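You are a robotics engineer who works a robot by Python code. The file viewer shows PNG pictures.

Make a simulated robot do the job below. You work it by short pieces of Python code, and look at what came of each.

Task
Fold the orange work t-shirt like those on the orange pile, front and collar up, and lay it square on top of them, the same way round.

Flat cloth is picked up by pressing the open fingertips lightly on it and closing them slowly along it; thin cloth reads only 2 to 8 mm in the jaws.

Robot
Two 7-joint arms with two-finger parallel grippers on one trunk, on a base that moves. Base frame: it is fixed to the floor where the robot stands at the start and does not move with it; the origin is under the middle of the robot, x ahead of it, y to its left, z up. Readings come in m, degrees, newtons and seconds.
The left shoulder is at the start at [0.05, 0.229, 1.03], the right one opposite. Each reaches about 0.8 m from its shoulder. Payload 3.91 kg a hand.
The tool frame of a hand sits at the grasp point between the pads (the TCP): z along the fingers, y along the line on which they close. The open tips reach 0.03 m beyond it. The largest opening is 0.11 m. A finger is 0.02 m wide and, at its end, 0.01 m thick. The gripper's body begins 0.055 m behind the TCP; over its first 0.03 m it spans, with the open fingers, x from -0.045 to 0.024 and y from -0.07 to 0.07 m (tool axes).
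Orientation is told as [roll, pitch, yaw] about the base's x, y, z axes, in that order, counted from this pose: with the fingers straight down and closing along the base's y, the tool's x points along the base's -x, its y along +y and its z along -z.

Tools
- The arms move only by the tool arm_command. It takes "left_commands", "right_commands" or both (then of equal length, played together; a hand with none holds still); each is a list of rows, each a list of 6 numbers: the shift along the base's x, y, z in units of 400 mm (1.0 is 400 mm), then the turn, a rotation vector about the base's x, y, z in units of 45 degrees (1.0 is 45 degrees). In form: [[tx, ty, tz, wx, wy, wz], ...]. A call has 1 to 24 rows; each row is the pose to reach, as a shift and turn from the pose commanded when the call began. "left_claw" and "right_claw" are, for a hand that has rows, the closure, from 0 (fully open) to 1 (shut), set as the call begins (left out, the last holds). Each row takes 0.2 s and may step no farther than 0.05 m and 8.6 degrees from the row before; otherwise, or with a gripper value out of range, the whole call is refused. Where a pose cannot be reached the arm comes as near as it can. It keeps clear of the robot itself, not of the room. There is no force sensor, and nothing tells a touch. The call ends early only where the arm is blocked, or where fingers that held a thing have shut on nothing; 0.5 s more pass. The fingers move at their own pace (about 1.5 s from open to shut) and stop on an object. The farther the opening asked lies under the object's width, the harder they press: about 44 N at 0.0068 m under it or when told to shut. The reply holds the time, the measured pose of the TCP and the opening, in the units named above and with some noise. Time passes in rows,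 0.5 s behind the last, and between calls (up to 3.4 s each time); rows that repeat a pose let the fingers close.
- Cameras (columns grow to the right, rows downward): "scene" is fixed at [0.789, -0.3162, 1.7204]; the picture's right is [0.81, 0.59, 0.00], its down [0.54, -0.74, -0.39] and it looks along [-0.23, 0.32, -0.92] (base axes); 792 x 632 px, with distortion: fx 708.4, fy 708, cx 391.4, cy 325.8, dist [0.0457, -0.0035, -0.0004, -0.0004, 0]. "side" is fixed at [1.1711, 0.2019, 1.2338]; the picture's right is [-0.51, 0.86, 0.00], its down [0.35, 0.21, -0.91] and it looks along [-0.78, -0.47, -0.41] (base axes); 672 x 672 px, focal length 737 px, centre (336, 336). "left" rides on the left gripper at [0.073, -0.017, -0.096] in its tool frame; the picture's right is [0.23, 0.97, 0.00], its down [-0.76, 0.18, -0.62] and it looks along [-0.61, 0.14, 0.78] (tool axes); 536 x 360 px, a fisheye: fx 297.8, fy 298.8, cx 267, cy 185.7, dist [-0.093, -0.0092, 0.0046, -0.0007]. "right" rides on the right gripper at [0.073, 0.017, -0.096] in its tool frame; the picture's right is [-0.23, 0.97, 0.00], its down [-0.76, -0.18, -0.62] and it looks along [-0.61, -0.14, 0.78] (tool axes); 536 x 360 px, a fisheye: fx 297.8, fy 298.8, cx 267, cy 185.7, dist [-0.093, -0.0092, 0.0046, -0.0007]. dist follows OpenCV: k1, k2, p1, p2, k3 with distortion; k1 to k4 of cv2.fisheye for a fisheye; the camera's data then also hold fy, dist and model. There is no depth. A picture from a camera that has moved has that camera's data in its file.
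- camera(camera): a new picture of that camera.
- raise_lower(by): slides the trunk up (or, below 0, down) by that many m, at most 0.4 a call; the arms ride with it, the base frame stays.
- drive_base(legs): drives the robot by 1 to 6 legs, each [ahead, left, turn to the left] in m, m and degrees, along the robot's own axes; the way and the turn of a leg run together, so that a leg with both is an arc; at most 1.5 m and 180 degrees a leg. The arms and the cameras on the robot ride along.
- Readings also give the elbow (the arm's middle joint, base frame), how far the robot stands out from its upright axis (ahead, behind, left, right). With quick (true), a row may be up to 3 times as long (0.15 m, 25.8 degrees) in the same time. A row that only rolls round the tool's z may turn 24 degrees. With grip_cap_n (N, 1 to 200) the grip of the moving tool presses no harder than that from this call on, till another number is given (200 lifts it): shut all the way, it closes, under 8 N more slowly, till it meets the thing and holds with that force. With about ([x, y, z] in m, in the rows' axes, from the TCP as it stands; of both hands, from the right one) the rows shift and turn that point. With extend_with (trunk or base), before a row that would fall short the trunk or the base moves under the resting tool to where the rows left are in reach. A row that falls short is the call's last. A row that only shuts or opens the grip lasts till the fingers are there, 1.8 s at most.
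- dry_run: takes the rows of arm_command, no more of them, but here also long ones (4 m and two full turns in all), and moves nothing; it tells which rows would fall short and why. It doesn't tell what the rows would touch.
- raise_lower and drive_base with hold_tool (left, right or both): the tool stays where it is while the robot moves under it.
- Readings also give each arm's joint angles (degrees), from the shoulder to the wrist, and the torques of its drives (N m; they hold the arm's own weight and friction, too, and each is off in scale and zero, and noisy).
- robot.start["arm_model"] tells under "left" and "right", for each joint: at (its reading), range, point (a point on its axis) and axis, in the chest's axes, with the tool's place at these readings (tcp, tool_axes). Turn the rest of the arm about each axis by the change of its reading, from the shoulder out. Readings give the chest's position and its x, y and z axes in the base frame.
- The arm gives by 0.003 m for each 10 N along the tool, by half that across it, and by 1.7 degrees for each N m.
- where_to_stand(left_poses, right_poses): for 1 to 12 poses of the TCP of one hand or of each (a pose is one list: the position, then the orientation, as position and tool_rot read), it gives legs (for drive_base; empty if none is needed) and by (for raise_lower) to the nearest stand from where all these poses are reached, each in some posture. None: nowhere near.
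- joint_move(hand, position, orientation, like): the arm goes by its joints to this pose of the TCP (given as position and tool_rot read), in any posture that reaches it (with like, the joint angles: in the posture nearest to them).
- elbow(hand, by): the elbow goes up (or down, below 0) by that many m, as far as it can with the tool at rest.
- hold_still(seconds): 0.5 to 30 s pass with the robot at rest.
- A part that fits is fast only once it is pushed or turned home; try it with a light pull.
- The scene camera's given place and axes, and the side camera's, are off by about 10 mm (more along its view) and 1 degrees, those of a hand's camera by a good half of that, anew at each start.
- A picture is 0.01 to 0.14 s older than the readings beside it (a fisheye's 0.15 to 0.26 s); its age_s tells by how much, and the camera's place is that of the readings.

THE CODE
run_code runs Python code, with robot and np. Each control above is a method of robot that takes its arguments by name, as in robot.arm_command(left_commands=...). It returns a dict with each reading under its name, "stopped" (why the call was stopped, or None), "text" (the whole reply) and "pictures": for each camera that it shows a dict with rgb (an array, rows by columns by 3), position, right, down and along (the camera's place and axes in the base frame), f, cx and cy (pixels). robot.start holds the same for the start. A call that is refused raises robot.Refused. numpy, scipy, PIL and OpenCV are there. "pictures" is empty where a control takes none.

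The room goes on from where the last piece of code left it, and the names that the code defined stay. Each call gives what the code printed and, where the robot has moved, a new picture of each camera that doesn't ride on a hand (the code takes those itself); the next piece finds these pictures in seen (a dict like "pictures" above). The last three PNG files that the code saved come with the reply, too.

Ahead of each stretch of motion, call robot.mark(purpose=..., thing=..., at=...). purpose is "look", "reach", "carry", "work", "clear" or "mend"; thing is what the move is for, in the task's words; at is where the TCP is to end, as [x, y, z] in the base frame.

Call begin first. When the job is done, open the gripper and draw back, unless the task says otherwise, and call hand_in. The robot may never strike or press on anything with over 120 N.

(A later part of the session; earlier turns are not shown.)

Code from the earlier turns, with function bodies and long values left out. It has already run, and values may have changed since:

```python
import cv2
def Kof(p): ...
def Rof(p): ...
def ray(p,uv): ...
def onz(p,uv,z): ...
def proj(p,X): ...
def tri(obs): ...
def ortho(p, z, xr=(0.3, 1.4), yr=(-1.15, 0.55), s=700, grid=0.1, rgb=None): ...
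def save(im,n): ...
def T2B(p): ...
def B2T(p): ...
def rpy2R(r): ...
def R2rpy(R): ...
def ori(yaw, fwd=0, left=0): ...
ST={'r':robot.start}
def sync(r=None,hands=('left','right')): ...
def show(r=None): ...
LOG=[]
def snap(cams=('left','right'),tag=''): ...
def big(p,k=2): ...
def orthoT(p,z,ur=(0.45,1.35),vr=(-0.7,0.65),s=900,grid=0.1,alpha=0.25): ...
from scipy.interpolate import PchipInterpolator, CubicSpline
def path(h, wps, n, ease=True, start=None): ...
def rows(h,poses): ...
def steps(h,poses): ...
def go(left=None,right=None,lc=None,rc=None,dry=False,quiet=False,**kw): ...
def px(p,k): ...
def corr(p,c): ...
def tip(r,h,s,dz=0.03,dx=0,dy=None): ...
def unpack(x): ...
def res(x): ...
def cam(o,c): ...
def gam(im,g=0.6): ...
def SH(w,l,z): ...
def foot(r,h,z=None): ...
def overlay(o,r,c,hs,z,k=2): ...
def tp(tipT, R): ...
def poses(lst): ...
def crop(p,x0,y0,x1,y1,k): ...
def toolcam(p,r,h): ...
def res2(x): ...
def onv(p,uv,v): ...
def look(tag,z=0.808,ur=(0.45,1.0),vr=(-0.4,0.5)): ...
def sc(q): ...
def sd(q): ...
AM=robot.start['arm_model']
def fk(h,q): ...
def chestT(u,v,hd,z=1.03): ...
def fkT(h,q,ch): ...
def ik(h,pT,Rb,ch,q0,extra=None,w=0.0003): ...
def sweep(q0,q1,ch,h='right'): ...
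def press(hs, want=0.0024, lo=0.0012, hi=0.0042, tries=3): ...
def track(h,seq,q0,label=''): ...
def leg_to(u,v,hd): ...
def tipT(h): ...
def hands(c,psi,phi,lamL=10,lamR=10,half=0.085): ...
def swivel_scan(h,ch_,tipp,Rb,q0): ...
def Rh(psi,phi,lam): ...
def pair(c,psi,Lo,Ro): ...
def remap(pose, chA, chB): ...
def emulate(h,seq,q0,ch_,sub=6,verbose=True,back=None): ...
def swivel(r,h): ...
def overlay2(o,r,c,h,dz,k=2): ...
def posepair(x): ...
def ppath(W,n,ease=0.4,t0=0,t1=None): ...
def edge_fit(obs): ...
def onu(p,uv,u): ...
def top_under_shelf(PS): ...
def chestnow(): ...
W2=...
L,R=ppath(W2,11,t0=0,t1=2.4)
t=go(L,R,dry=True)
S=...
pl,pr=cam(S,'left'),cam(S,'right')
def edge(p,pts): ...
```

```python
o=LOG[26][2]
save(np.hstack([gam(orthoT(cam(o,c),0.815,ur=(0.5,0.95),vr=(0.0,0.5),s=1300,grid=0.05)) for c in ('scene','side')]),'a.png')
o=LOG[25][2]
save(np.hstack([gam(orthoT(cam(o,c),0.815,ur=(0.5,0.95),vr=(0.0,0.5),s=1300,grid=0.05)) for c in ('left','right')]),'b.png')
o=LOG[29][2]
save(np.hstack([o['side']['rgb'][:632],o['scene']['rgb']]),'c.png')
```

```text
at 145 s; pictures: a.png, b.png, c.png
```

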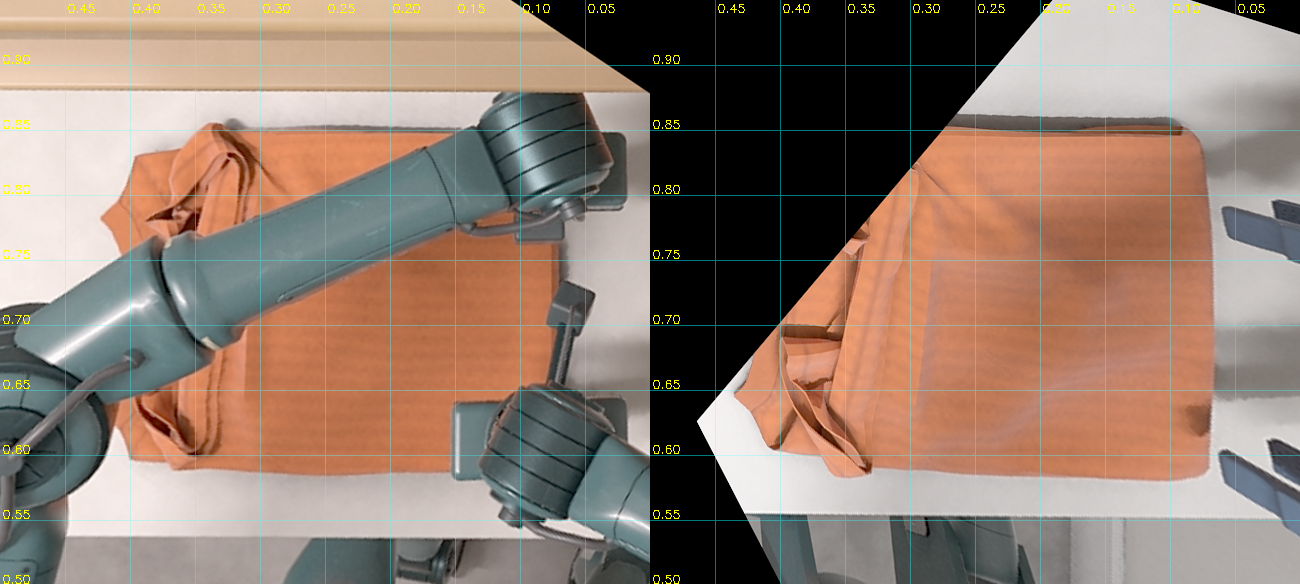

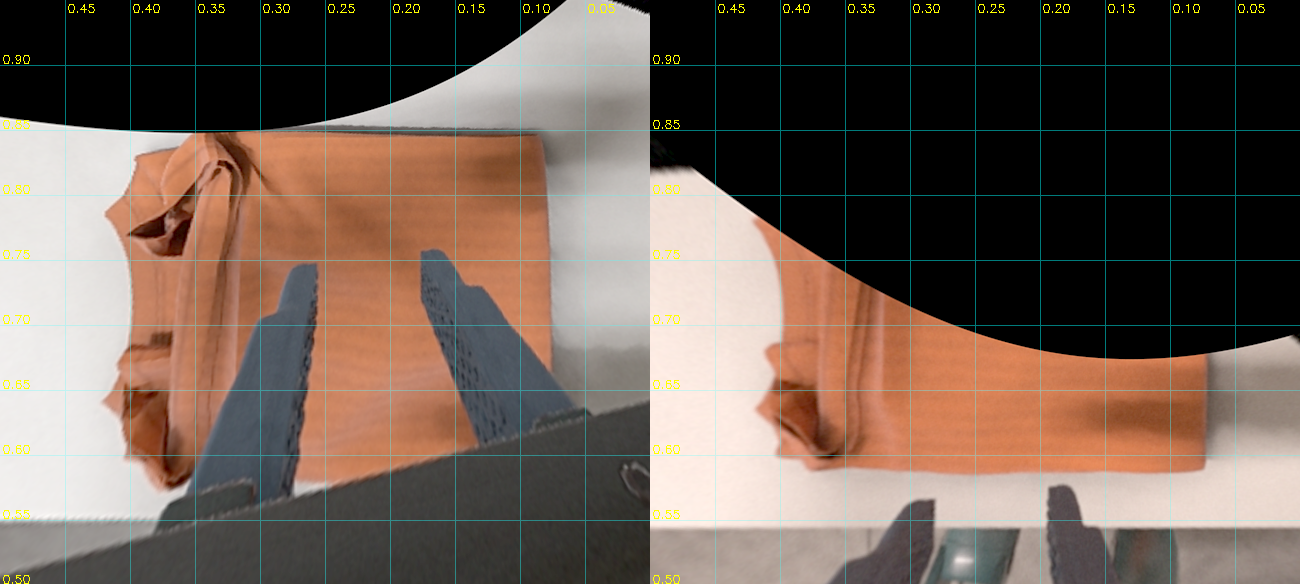

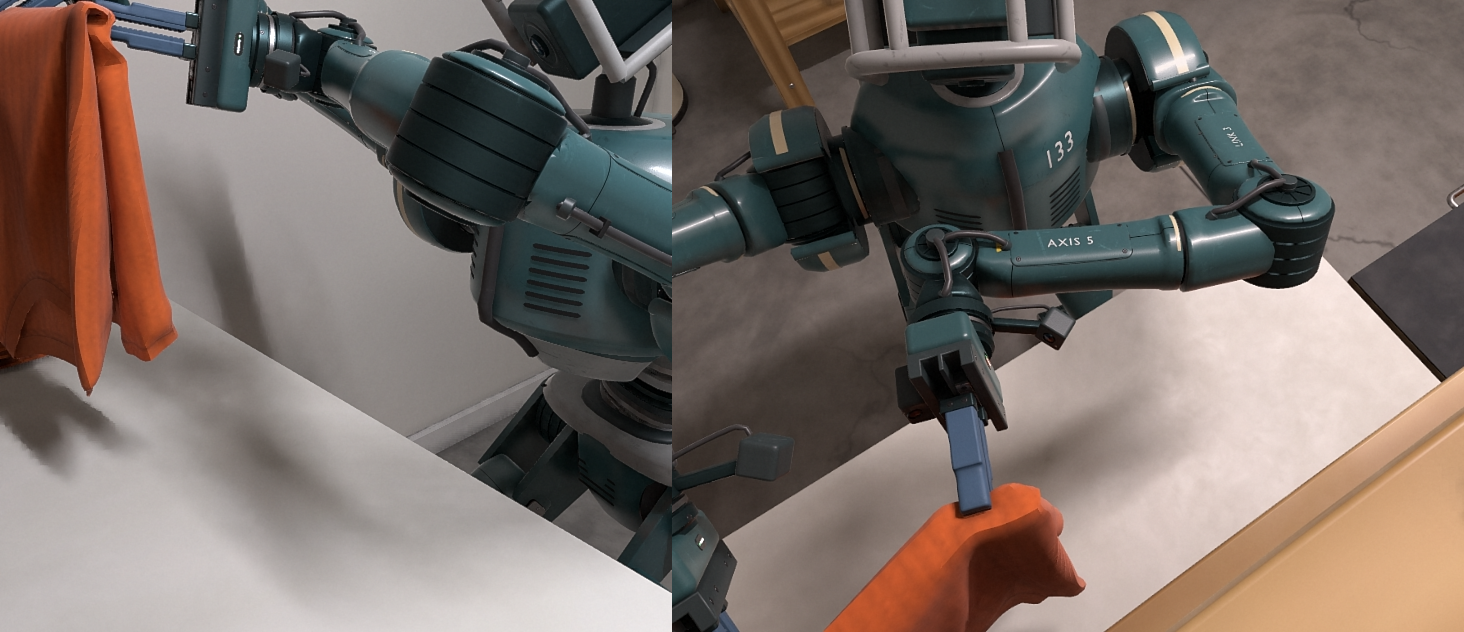

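```python
def drawT(im,p,ptsT,k,col,off=(0,0),n=12):
    P=np.array(ptsT,float); Q=np.vstack([np.linspace(a,b,n) for a,b in zip(P,P[1:])])
    Qb=np.array([T2B(q) for q in Q]); ok=((Qb-np.array(p['position']))@np.array(p['along']))>0.02
    u=(proj(p,Qb[ok])-np.array(off)+0.5)*k-0.5
    cv2.polylines(im,[np.round(u).astype(np.int32)],False,col,1)
ims=[]
for c,dz in (('left',0),('right',0.006)):
    im=gam(big(S[c],2)).copy(); p=cam(S,c); z=0.832+dz
    drawT(im,p,[(0.724,-0.343,z),(0.724,-0.617,z),(1.05,-0.617,z),(1.05,-0.343,z),(0.724,-0.343,z)],2,(0,255,0))
    z=0.797+dz
    drawT(im,p,[(0.6,-0.645,z),(1.23,-0.645,z),(1.23,-0.2,z)],2,(0,255,255)); drawT(im,p,[(1.23,-0.645,z),(1.23,-0.645,1.3)],2,(0,255,255))
    ims.append(im[:480])
save(np.vstack(ims),'a.png')
save(gam(crop(S['right'],230,0,400,120,7),0.5),'b.png')
```

```text
at 145 s; pictures: a.png, b.png
```

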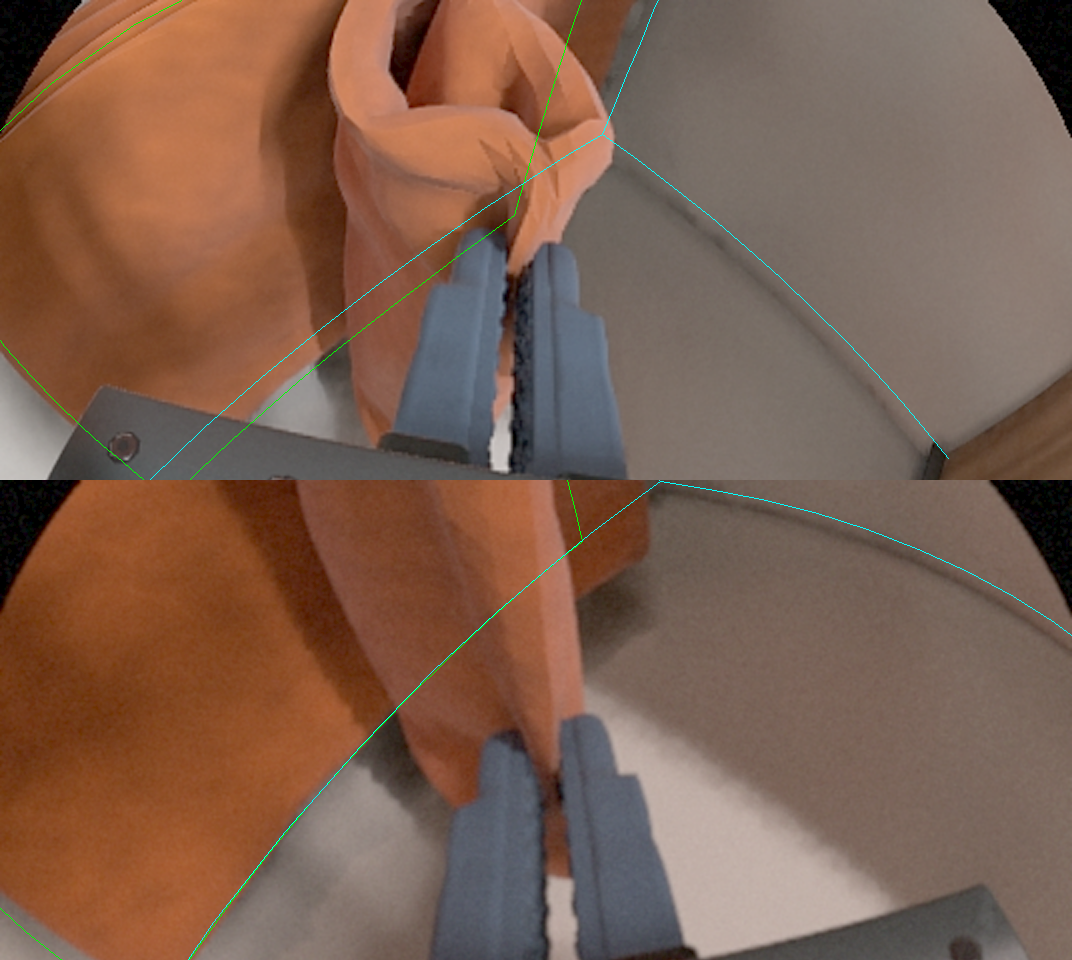

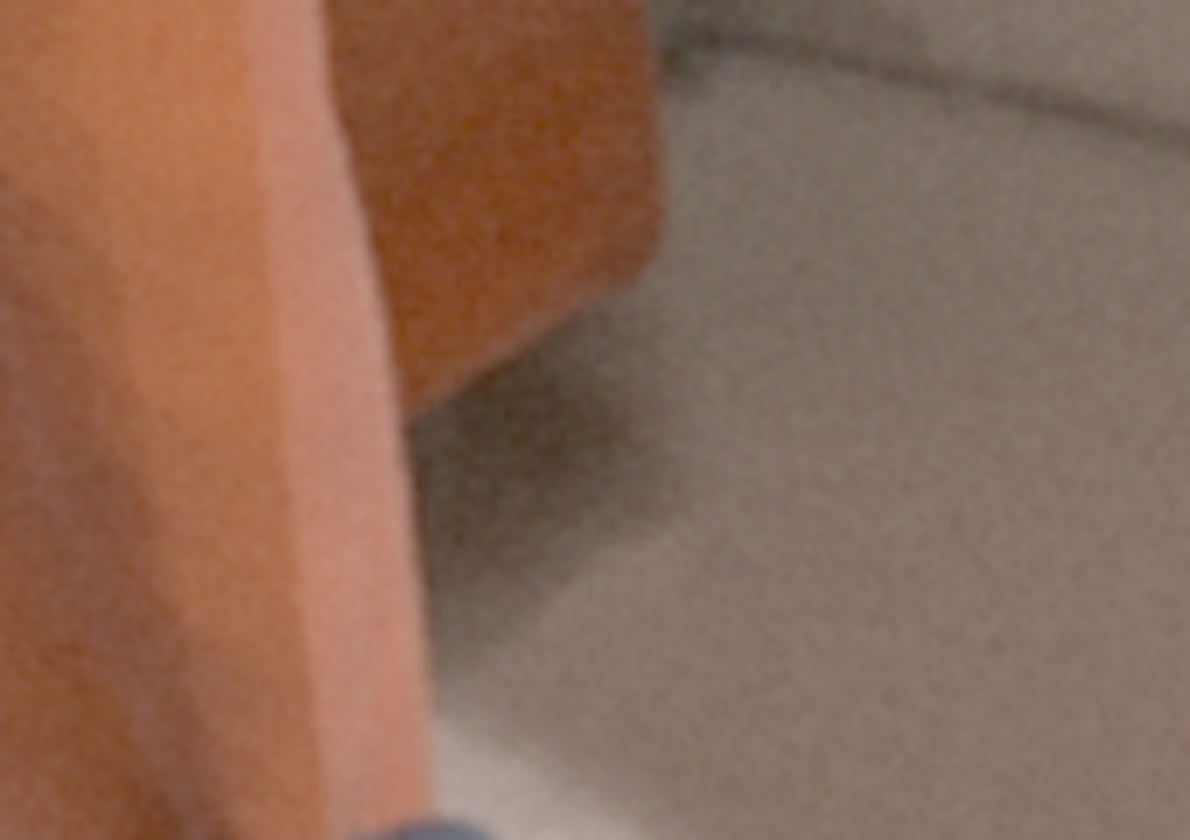

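```python
W3=np.array(W2,float).copy(); W3[3:,1]=-0.477
L,R=ppath(W3,9,t0=2.4,t1=4.2)
t=go(L,R,dry=True)
if 'every row is in reach' in t:
    robot.mark(purpose='carry',thing='folded orange work t-shirt onto the orange pile',at=[float(x) for x in R[-1][0]])
    r=go(L,R)
    print(tipT('left'),tipT('right'))
    S=snap(('left','right','side'),'lay4')
    def pileview(S):
        ims=[]
        for c,dz in (('left',0),('right',0.006)):
            im=gam(big(S[c],2)).copy(); p=cam(S,c); z=0.832+dz
            drawT(im,p,[(0.724,-0.343,z),(0.724,-0.617,z),(1.05,-0.617,z),(1.05,-0.343,z),(0.724,-0.343,z)],2,(0,255,0),n=40)
            ims.append(im[:560])
        return np.vstack(ims)
    save(pileview(S),'a.png')
    save(gam(crop(S['side'],0,150,200,400,4)),'b.png')
```

```text
left max step (np.float64(0.01645157945970262), np.float64(2.937521150386583))
right max step (np.float64(0.016502476439449354), np.float64(2.6254268856305556))
every row is in reach
t 147.4 stopped None base [0.3222, -0.1288, -45.1] T [ 0.3468 -0.0108] chest [0.3241, -0.1327, 1.0289] out [0.61, 0.3, 0.3, 0.55]
left T [ 0.7411 -0.3806  0.8946] rpyT [  35.6  -16.3 -101.7] gap 0.0047 elbT [ 0.7217 -0.0322  0.982 ] 
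   q [80.1, -12.8, -76.2, 74.4, 38.6, -91.5, 8.4] tau [12.82, -1.32, 5.84, 2.18, -0.43, 0.02, 0.0] 
   err [-0.0006  0.0011  0.0001]
right T [ 0.7418 -0.5539  0.8995] rpyT [ 33.3 -13.5 -98.9] gap 0.0053 elbT [ 0.3474 -0.5451  1.0781] 
   q [107.9, 57.8, -109.5, 97.2, -107.4, 59.0, -64.5] tau [13.91, -2.15, 5.9, -1.38, -0.18, 0.04, -0.04] 
   err [-0.0004 -0.0002 -0.0001]
[ 0.7575 -0.392   0.8711] [ 0.7575 -0.562   0.8751]
at 148 s; pictures: scene, side, a.png, b.png
```

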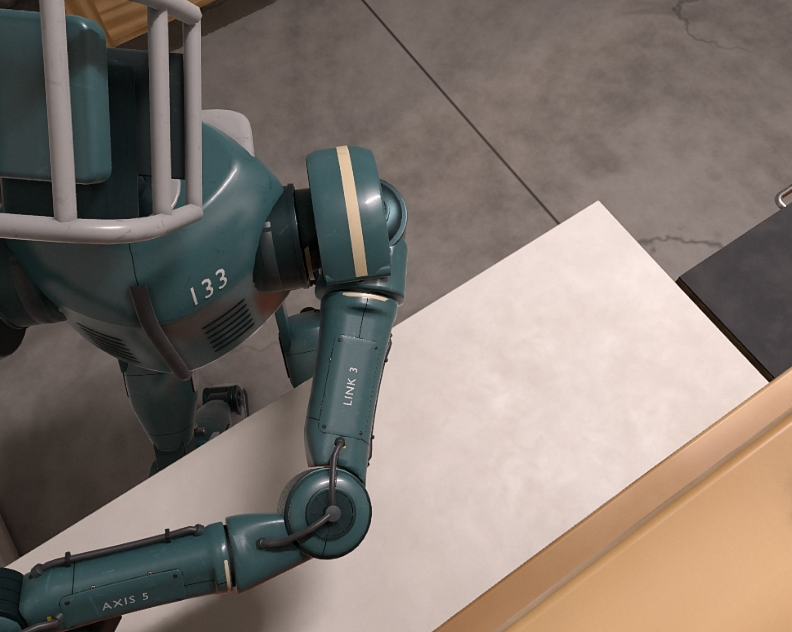

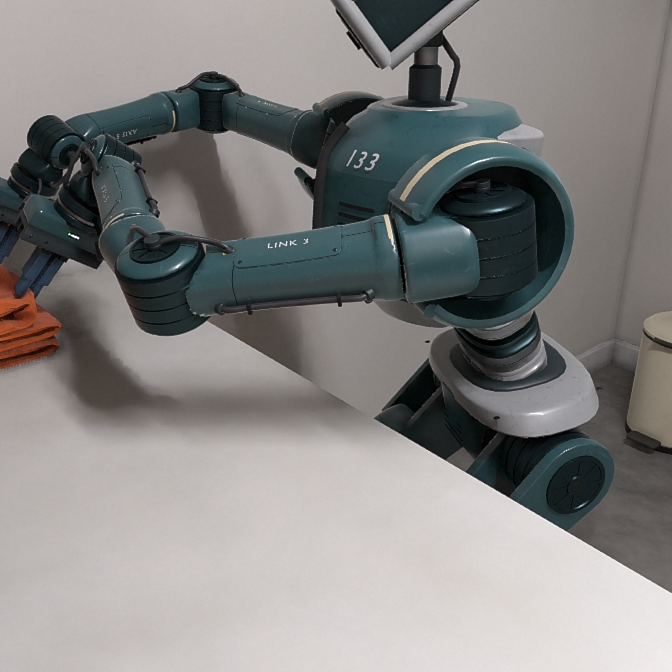

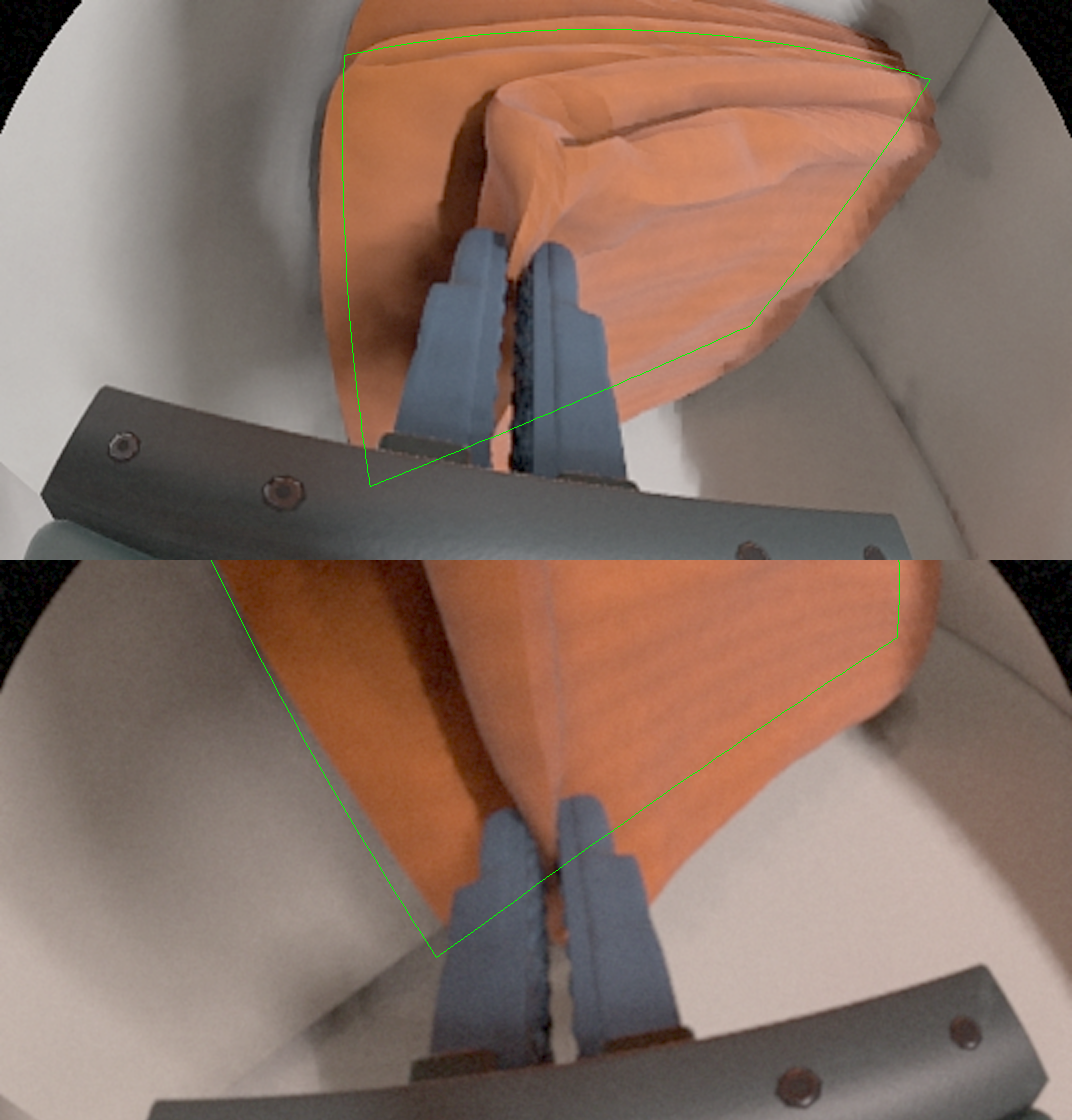

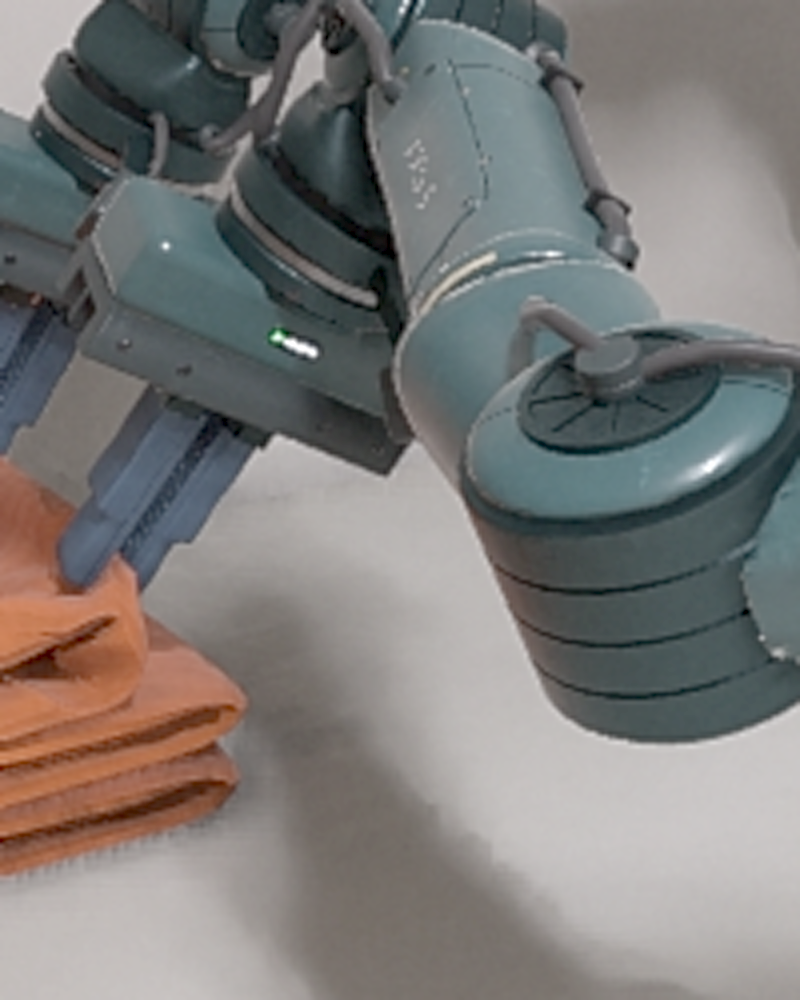

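```python
for c in ('left','right'):
    p=cam(S,c); print(c,B2T(p['position']),B2T(p['along']))
save(np.hstack([gam(orthoT(cam(S,'left'),z,ur=(0.65,1.2),vr=(-0.7,-0.28),s=1500,grid=0.05)) for z in (0.84,0.86)]),'a.png')
save(np.hstack([gam(orthoT(cam(S,'right'),z,ur=(0.65,1.2),vr=(-0.7,-0.28),s=1500,grid=0.05)) for z in (0.85,0.866)]),'b.png')
save(gam(crop(S['left'],220,0,500,230,4)),'c.png')
```

```text
left [ 0.6941 -0.2793  0.9437] [ 0.4032 -0.8434 -0.3551]
right [ 0.7161 -0.4655  0.9632] [ 0.1974 -0.7938 -0.5751]
at 148 s; pictures: a.png, b.png, c.png
```

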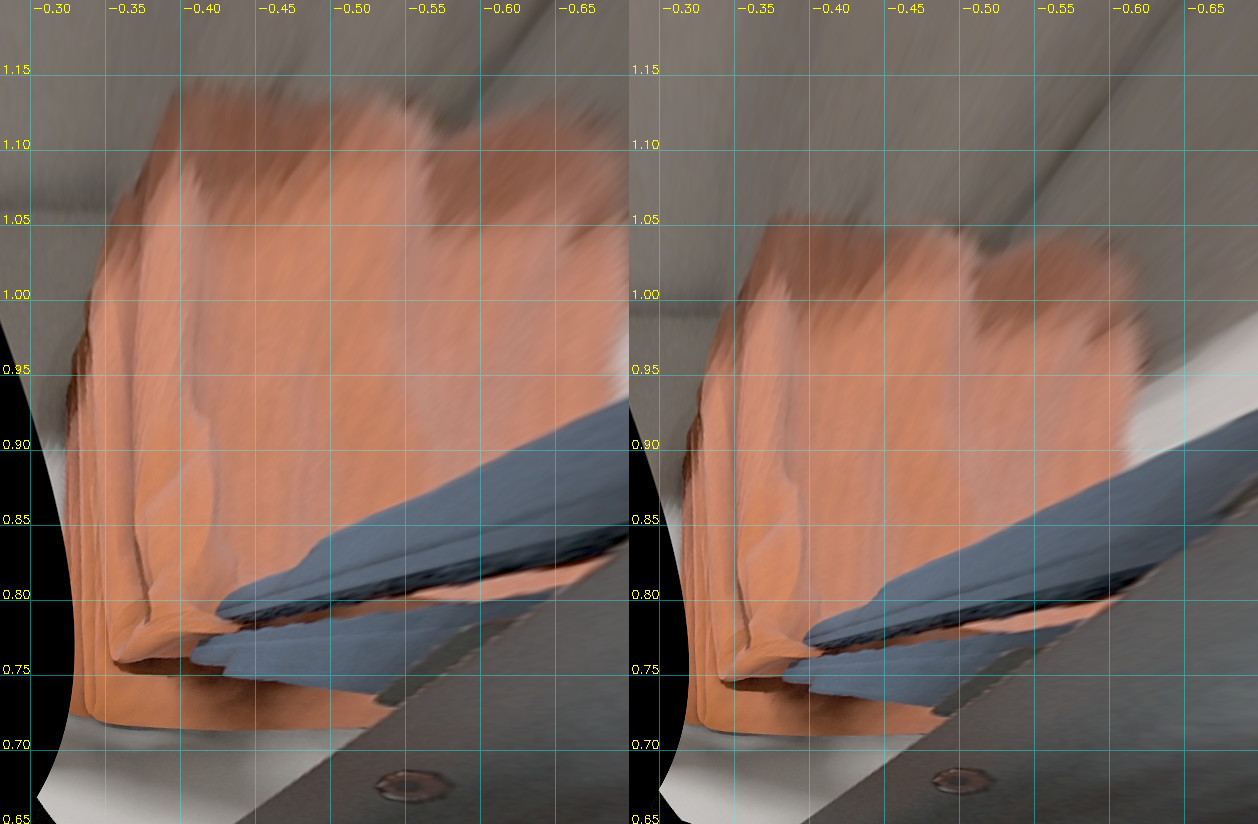

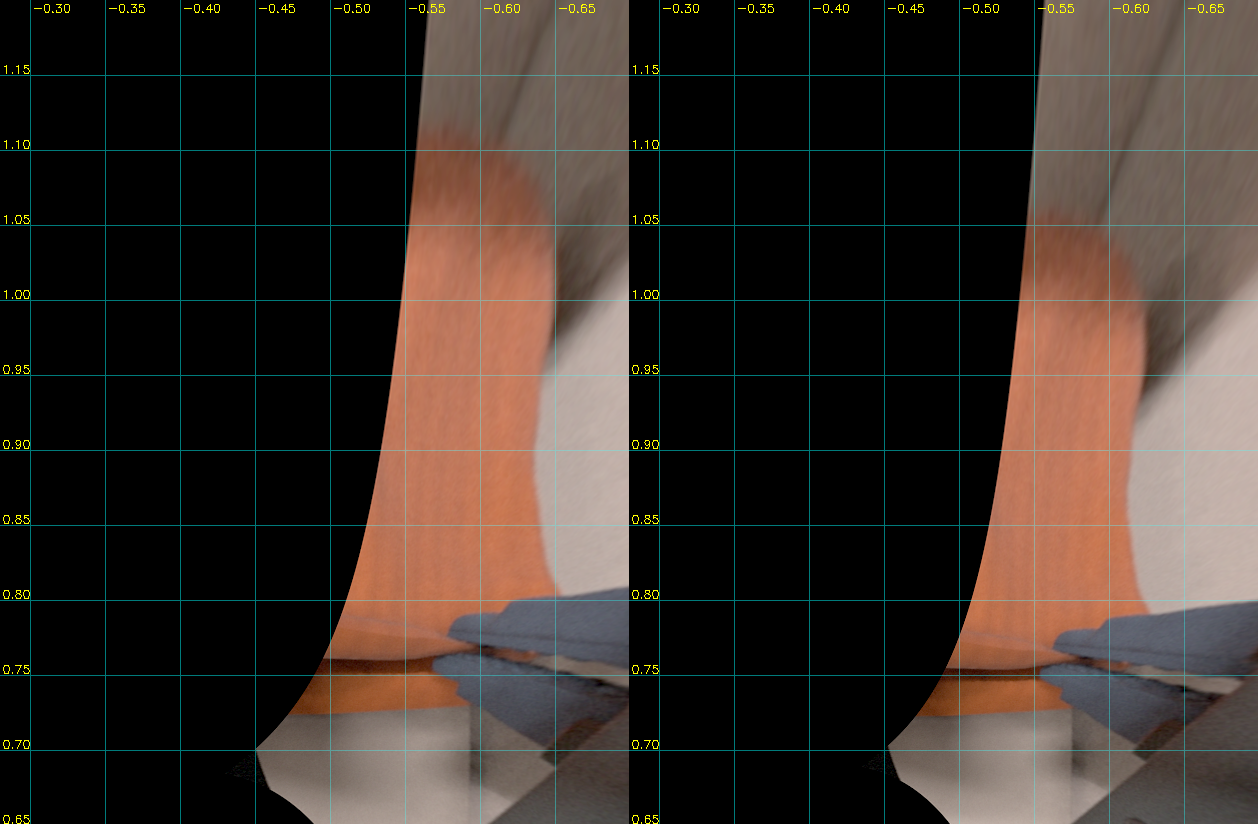

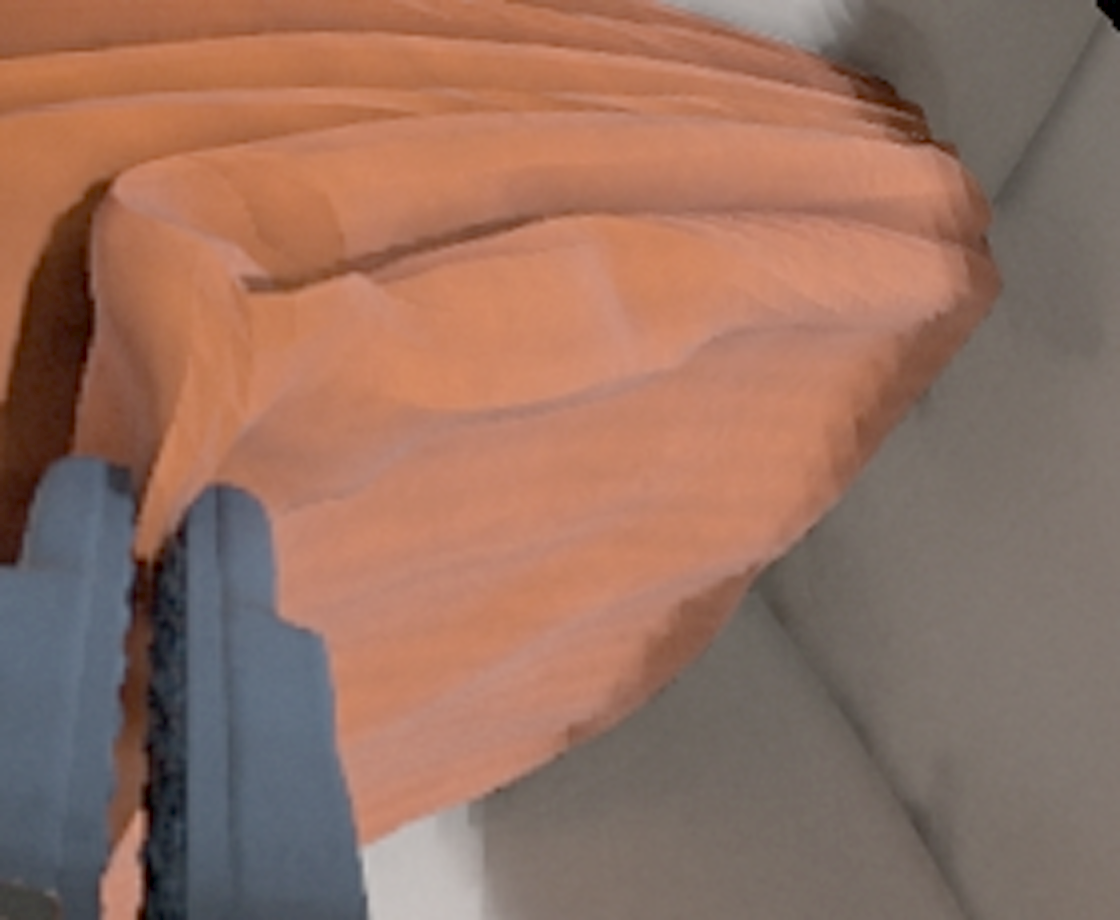

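```python
f=PchipInterpolator(np.arange(len(W3)),W3); x0=f(4.2); print(x0)
x1=np.array([0.721,-0.477,0.864,90,90,33,20,90,31,17.5])
W4=[x0,x1]
L,R=ppath(W4,5)
t=go(L,R,dry=True)
emulate('right',[(B2T(p),Rm) for p,Rm in R[-1:]],ST['r']['right_joint angles'],chestnow()[0])
if 'every row is in reach' in t:
    robot.mark(purpose='carry',thing='folded orange work t-shirt onto the orange pile',at=[float(x) for x in R[-1][0]])
    r=go(L,R)
    print(tipT('left'),tipT('right'))
    S=snap(('left','right','side'),'lay5')
    save(pileview(S),'a.png')
    save(gam(crop(S['side'],0,200,160,400,5)),'b.png')
    save(np.hstack([gam(orthoT(cam(S,c),z,ur=(0.65,1.2),vr=(-0.7,-0.28),s=1500,grid=0.05)) for c,z in (('left',0.85),('right',0.866))]),'c.png')
```

```text
[ 0.7575 -0.477   0.8711 90.     90.     34.0846 20.     90.     32.0972 16.    ]
left max step (np.float64(0.008932983046204658), np.float64(0.2642090227451888))
right max step (np.float64(0.008910019286522877), np.float64(0.4527360466136243))
every row is in reach
right 0 [ 109.   63. -111.  105. -111.   61.  -63.] err 0.0 elb [ 0.318 -0.549  1.073] wr [ 0.613 -0.496  1.048]
t 149.0 stopped None base [0.3222, -0.1288, -45.1] T [ 0.3468 -0.0108] chest [0.3241, -0.1327, 1.0293] out [0.58, 0.3, 0.3, 0.57]
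left T [ 0.7054 -0.381   0.8885] rpyT [  34.6  -16.7 -101.3] gap 0.0047 elbT [ 0.713  -0.0406  0.9758] 
   q [78.6, -15.0, -76.8, 77.3, 37.9, -94.5, 12.5] tau [12.56, -2.65, 5.82, 1.74, -0.29, 0.09, -0.03] 
   err [-0.0003  0.0007  0.0009]
right T [ 0.7065 -0.5533  0.8932] rpyT [ 32.2 -14.8 -99.1] gap 0.0053 elbT [ 0.3179 -0.5484  1.0761] 
   q [110.2, 63.2, -111.9, 104.4, -110.0, 60.9, -62.7] tau [12.34, -2.98, 6.22, -1.03, -0.14, 0.1, -0.04] 
   err [ 0.0002 -0.0004  0.0007]
[ 0.721 -0.392  0.864] [ 0.721 -0.562  0.868]
at 151 s; pictures: scene, side, a.png, b.png, c.png
```

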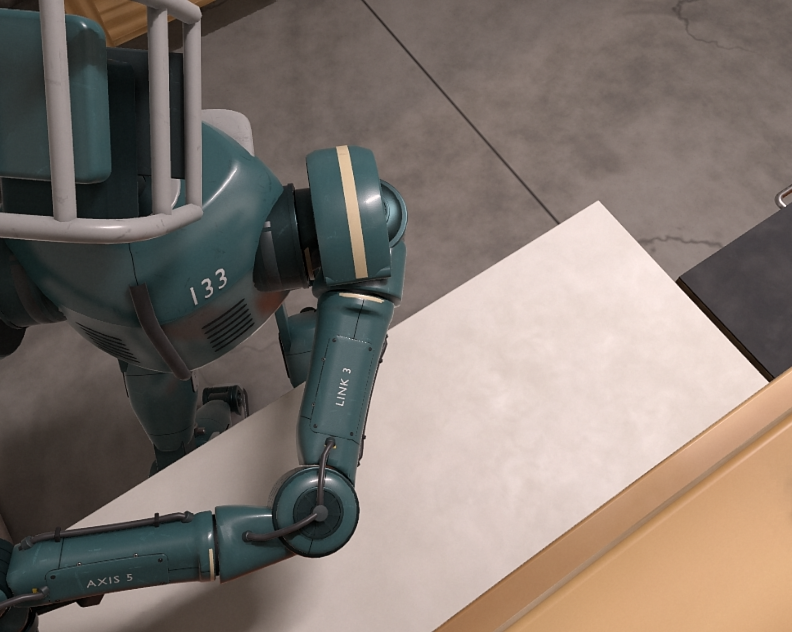

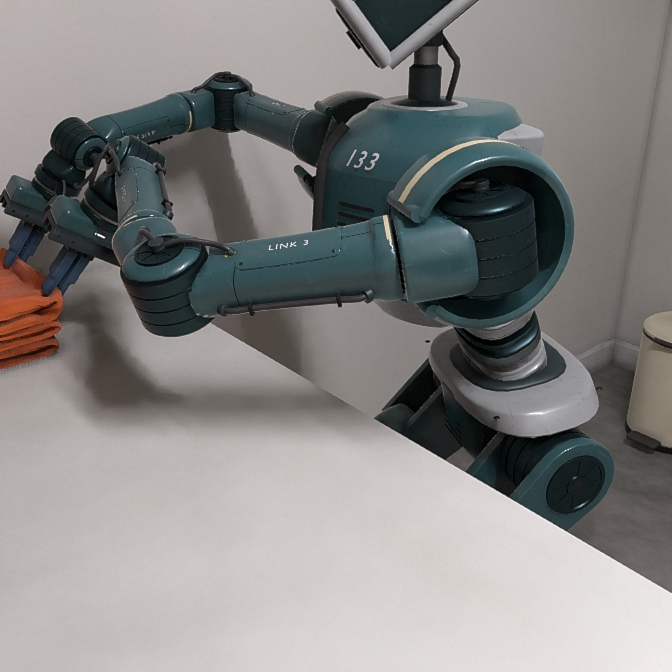

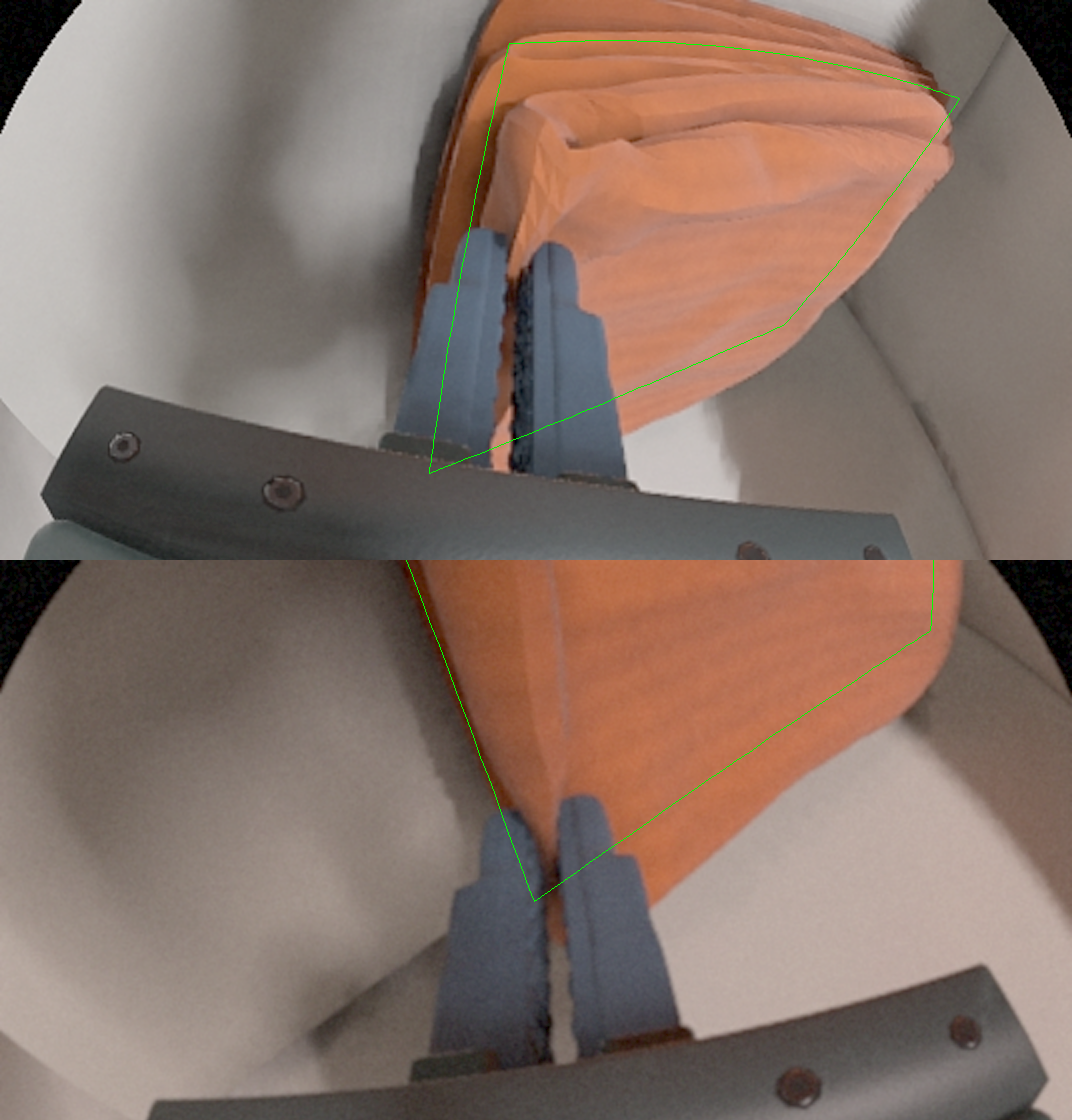

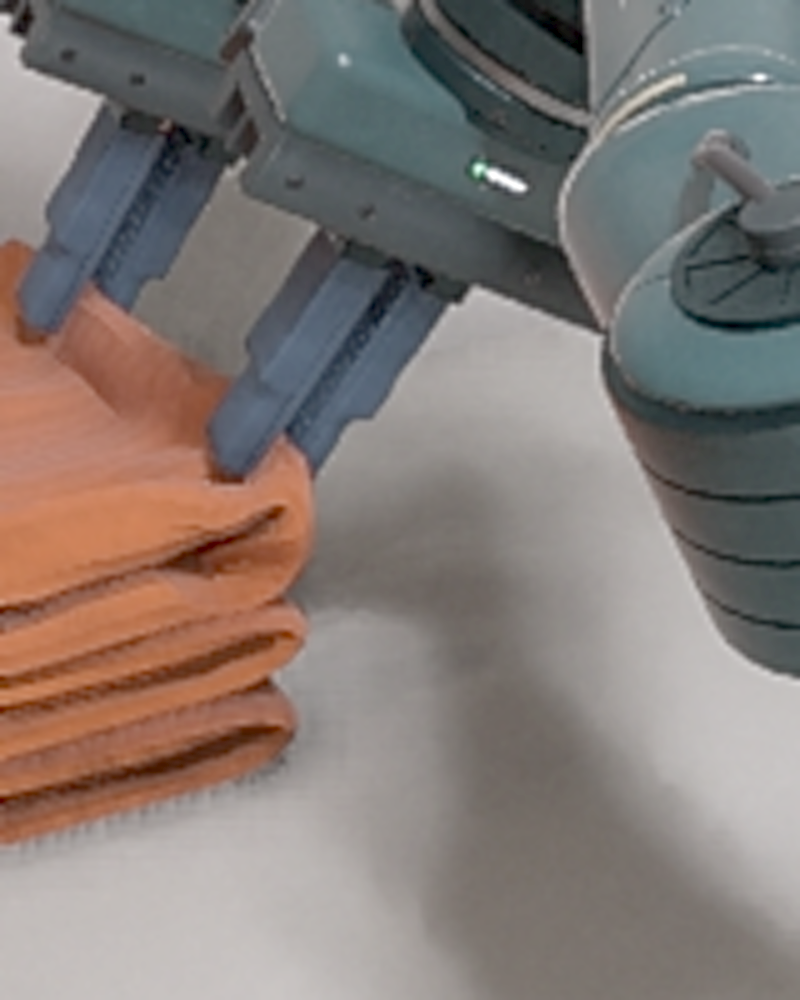

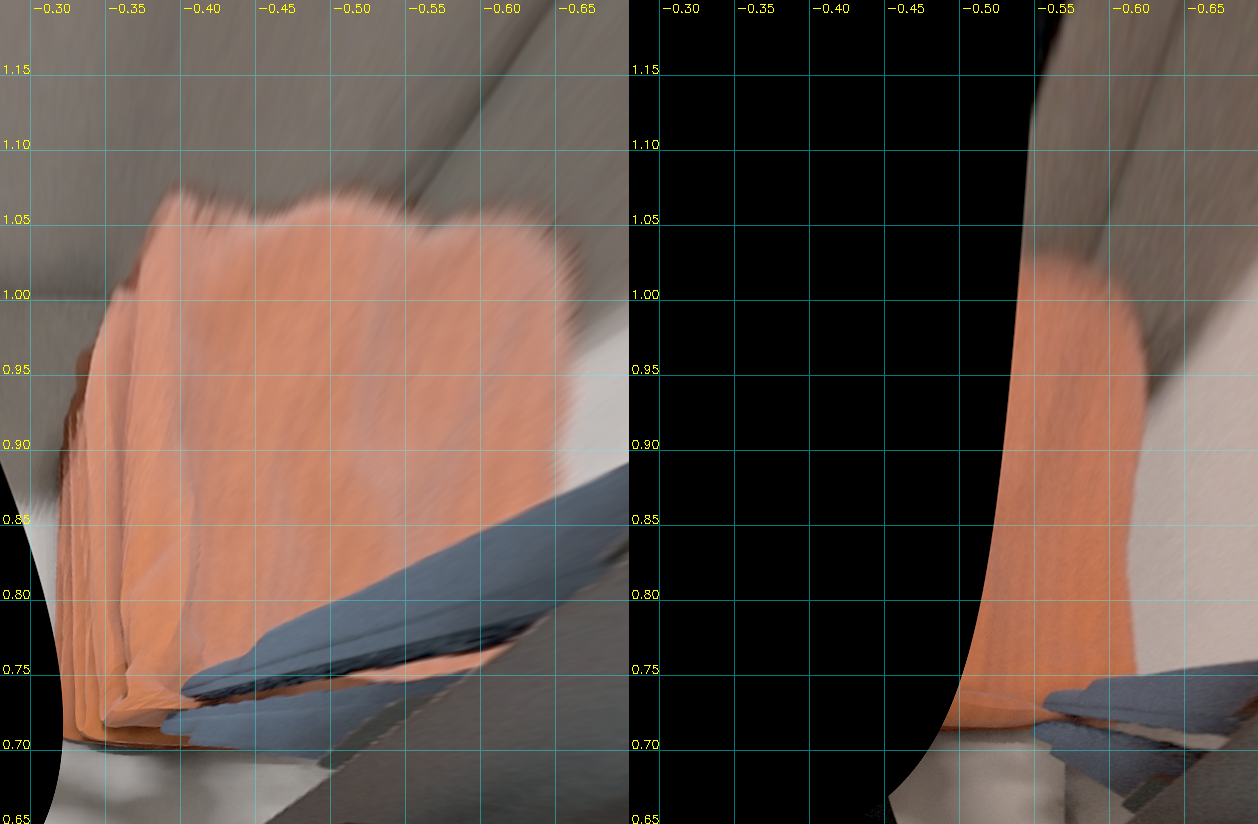

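```python
def camat(S,c,pose):
    # the calibrated hand camera carried to another TCP pose (table pos, base R)
    p=dict(cam(S,c)); p0,Ra=np.array(ST['r'][c+'_position']),rpy2R(ST['r'][c+'_tool_rot']); p1,Rb=T2B(pose[0]),pose[1]; M=Rb@Ra.T
    p['position']=p1+M@(np.array(p['position'])-p0)
    for k in ('right','down','along'): p[k]=M@np.array(p[k])
    return p
def preview(S,c,pose):
    im=gam(big(S[c],2)).copy(); p=camat(S,c,pose); z=0.86
    drawT(im,p,[(0.72,-0.343,z),(0.72,-0.617,z),(1.07,-0.617,z),(1.07,-0.343,z),(0.72,-0.343,z)],2,(0,255,0),n=40)
    drawT(im,p,[(1.06,-0.41,z),(0.99,-0.44,z),(0.99,-0.52,z),(1.06,-0.55,z)],2,(0,255,255),n=10)
    print(c,'cam',B2T(p['position']))
    return im[:560]
WL=[tp((0.705,-0.378,0.905),Rh(90,33,19)),tp((0.71,-0.36,0.98),Rh(90,32,10)),tp((0.76,-0.335,1.08),Rh(90,30,-4))]
WR=[tp((0.706,-0.549,0.909),Rh(90,31,17.5)),tp((0.71,-0.53,0.98),Rh(90,33,14)),tp((0.74,-0.505,1.06),Rh(90,36,10))]
ch=chestnow()[0]
emulate('left',WL,ST['r']['left_joint angles'],ch); emulate('right',WR,ST['r']['right_joint angles'],ch)
save(np.vstack([preview(S,'left',WL[-1]),preview(S,'right',WR[-1])]),'a.png')
L=path('left',WL,9); R=path('right',WR,9); go(L,R,dry=True); print(top_under_shelf(L),top_under_shelf(R))
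```

```text
left 0 [  82.  -16.  -73.   81.   41. -101.   13.] err 0.0 elb [ 0.713 -0.044  0.995] wr [ 0.592 -0.306  1.079]
left 1 [  93.  -20.  -66.   70.   48. -112.    8.] err 0.0 elb [ 0.696 -0.062  1.05 ] wr [ 0.595 -0.322  1.164]
left 2 [ 124.  -22.  -90.   42.   89. -106.   -5.] err 0.0069 elb [ 0.646 -0.049  1.184] wr [ 0.649 -0.338  1.268]
right 0 [ 115.   65. -110.  108. -107.   67.  -63.] err 0.0 elb [ 0.304 -0.548  1.086] wr [ 0.598 -0.483  1.089]
right 1 [ 121.   64. -105.  106.  -97.   72.  -67.] err 0.0 elb [ 0.305 -0.543  1.105] wr [ 0.594 -0.477  1.159]
right 2 [ 125.   56. -100.   96.  -88.   76.  -71.] err 0.0 elb [ 0.336 -0.531  1.137] wr [ 0.613 -0.467  1.235]
left cam [ 0.6834 -0.2717  1.188 ]
right cam [ 0.6876 -0.4186  1.153 ]
left max step (np.float64(0.033425464325072145), np.float64(4.04086802651265))
right max step (np.float64(0.029360308456987994), np.float64(1.619870494724407))
left hand would fall short: row 8, 9 (row 8: the arm would meet the robot's body; short by 0.012 m and 1.0 degrees; the last pose is in reach with the trunk moved by 0.1 m; with extend_with the robot looks for a place from which the rows are in reach)
0 0
at 155 s; pictures: scene, side, a.png
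```

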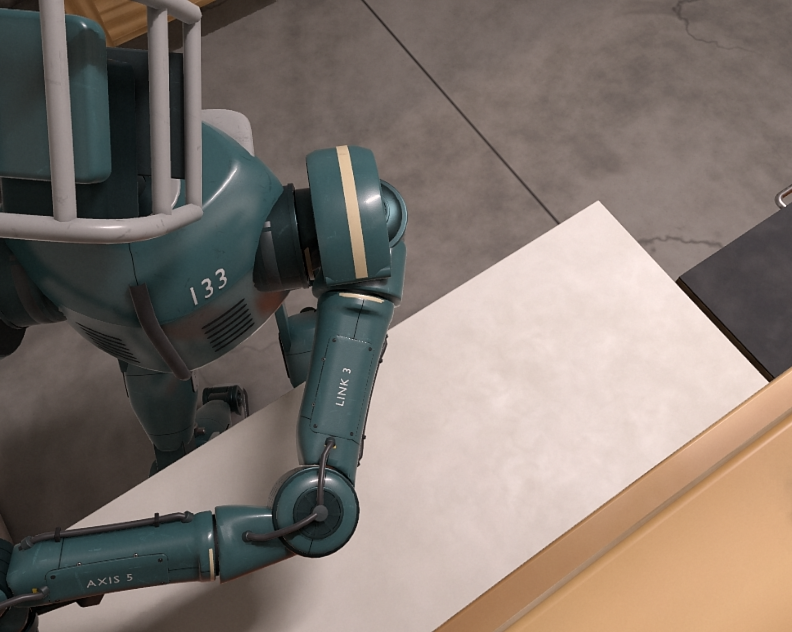

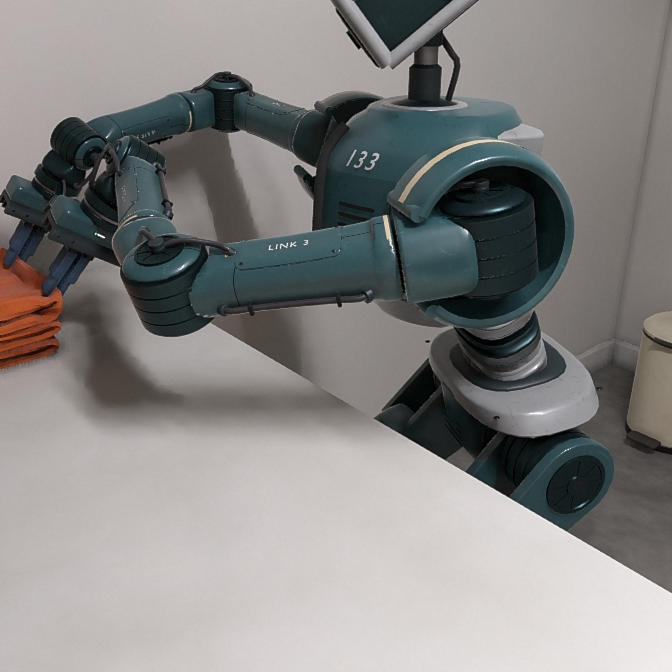

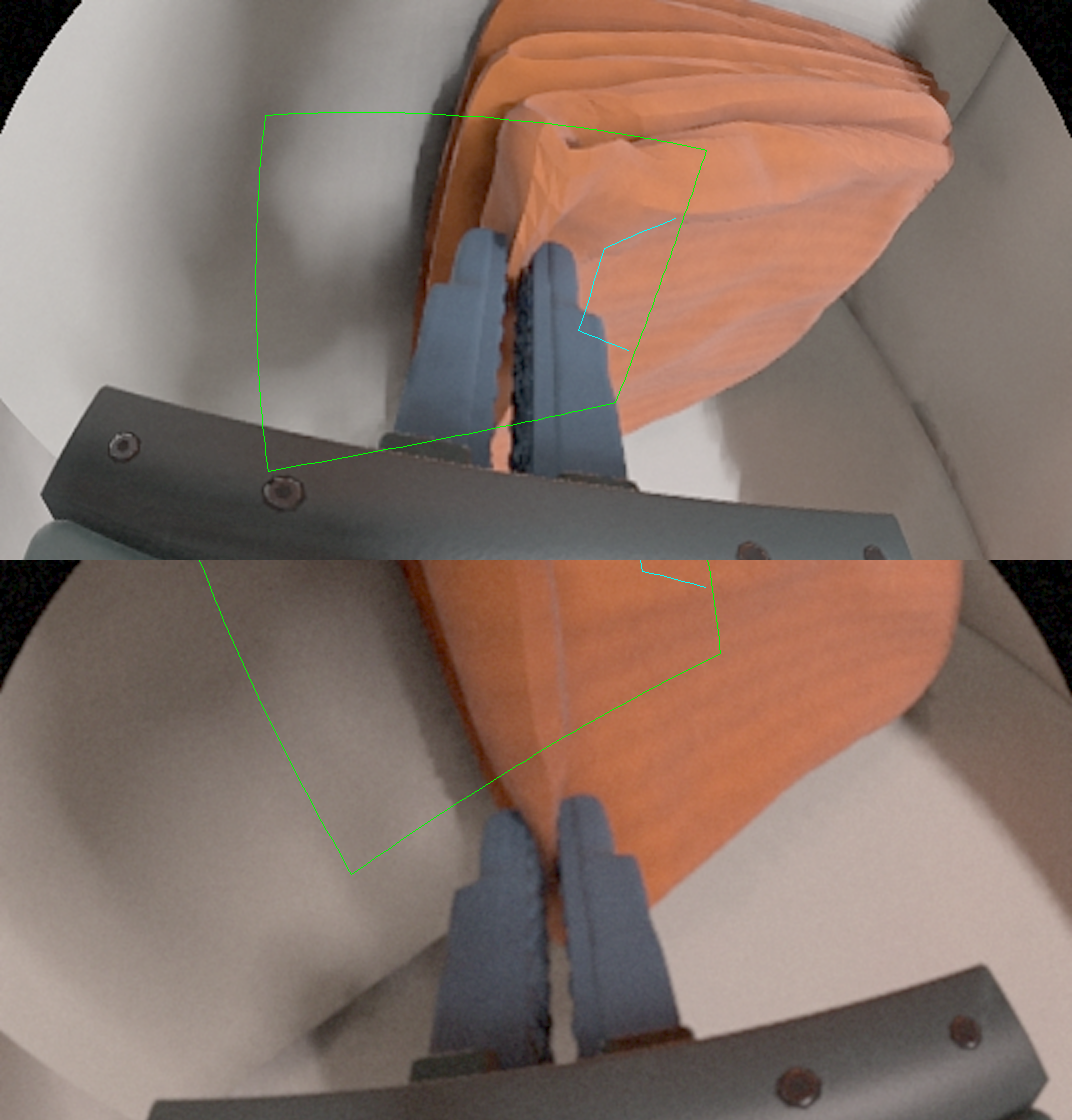

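```python
WL=[tp((0.705,-0.378,0.905),Rh(90,33,20)),tp((0.72,-0.355,0.98),Rh(90,37,17)),tp((0.79,-0.31,1.09),Rh(90,44,11))]
WR=[tp((0.706,-0.549,0.909),Rh(90,31,17.5)),tp((0.715,-0.525,0.98),Rh(90,34,12)),tp((0.77,-0.485,1.07),Rh(90,40,3))]
emulate('left',WL,ST['r']['left_joint angles'],ch); emulate('right',WR,ST['r']['right_joint angles'],ch)
save(np.vstack([preview(S,'left',WL[-1]),preview(S,'right',WR[-1])]),'a.png')
L=path('left',WL,9); R=path('right',WR,9); go(L,R,dry=True); print(top_under_shelf(L),top_under_shelf(R))
print(AM['left']['range'])
```

```text
left 0 [  82.  -15.  -73.   82.   40. -101.   13.] err 0.0 elb [ 0.715 -0.042  0.993] wr [ 0.592 -0.303  1.078]
left 1 [  90.  -15.  -68.   82.   44. -109.   10.] err 0.0 elb [ 0.719 -0.04   1.039] wr [ 0.593 -0.291  1.148]
left 2 [ 104.  -10.  -63.   74.   47. -114.   -3.] err 0.0 elb [ 0.728 -0.015  1.109] wr [ 0.64  -0.268  1.245]
right 0 [ 115.   65. -110.  108. -107.   67.  -63.] err 0.0 elb [ 0.304 -0.548  1.086] wr [ 0.598 -0.483  1.089]
right 1 [ 121.   64. -104.  105.  -95.   71.  -68.] err 0.0 elb [ 0.306 -0.544  1.104] wr [ 0.595 -0.479  1.158]
right 2 [123.  53. -97.  91. -83.  71. -74.] err 0.0 elb [ 0.351 -0.529  1.136] wr [ 0.629 -0.473  1.238]
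left cam [ 0.704  -0.2147  1.1613]
right cam [ 0.705  -0.4121  1.1666]
left max step (np.float64(0.03640745545533181), np.float64(2.4614291868180715))
right max step (np.float64(0.032082858165198756), np.float64(3.117294448276575))
every row is in reach
0 0
[[-66.0, 170.0], [-23.0, 147.0], [-147.0, 147.0], [2.0, 144.0], [-164.0, 164.0], [-115.0, 115.0], [-172.0, 172.0]]
at 159 s; pictures: scene, side, a.png
```

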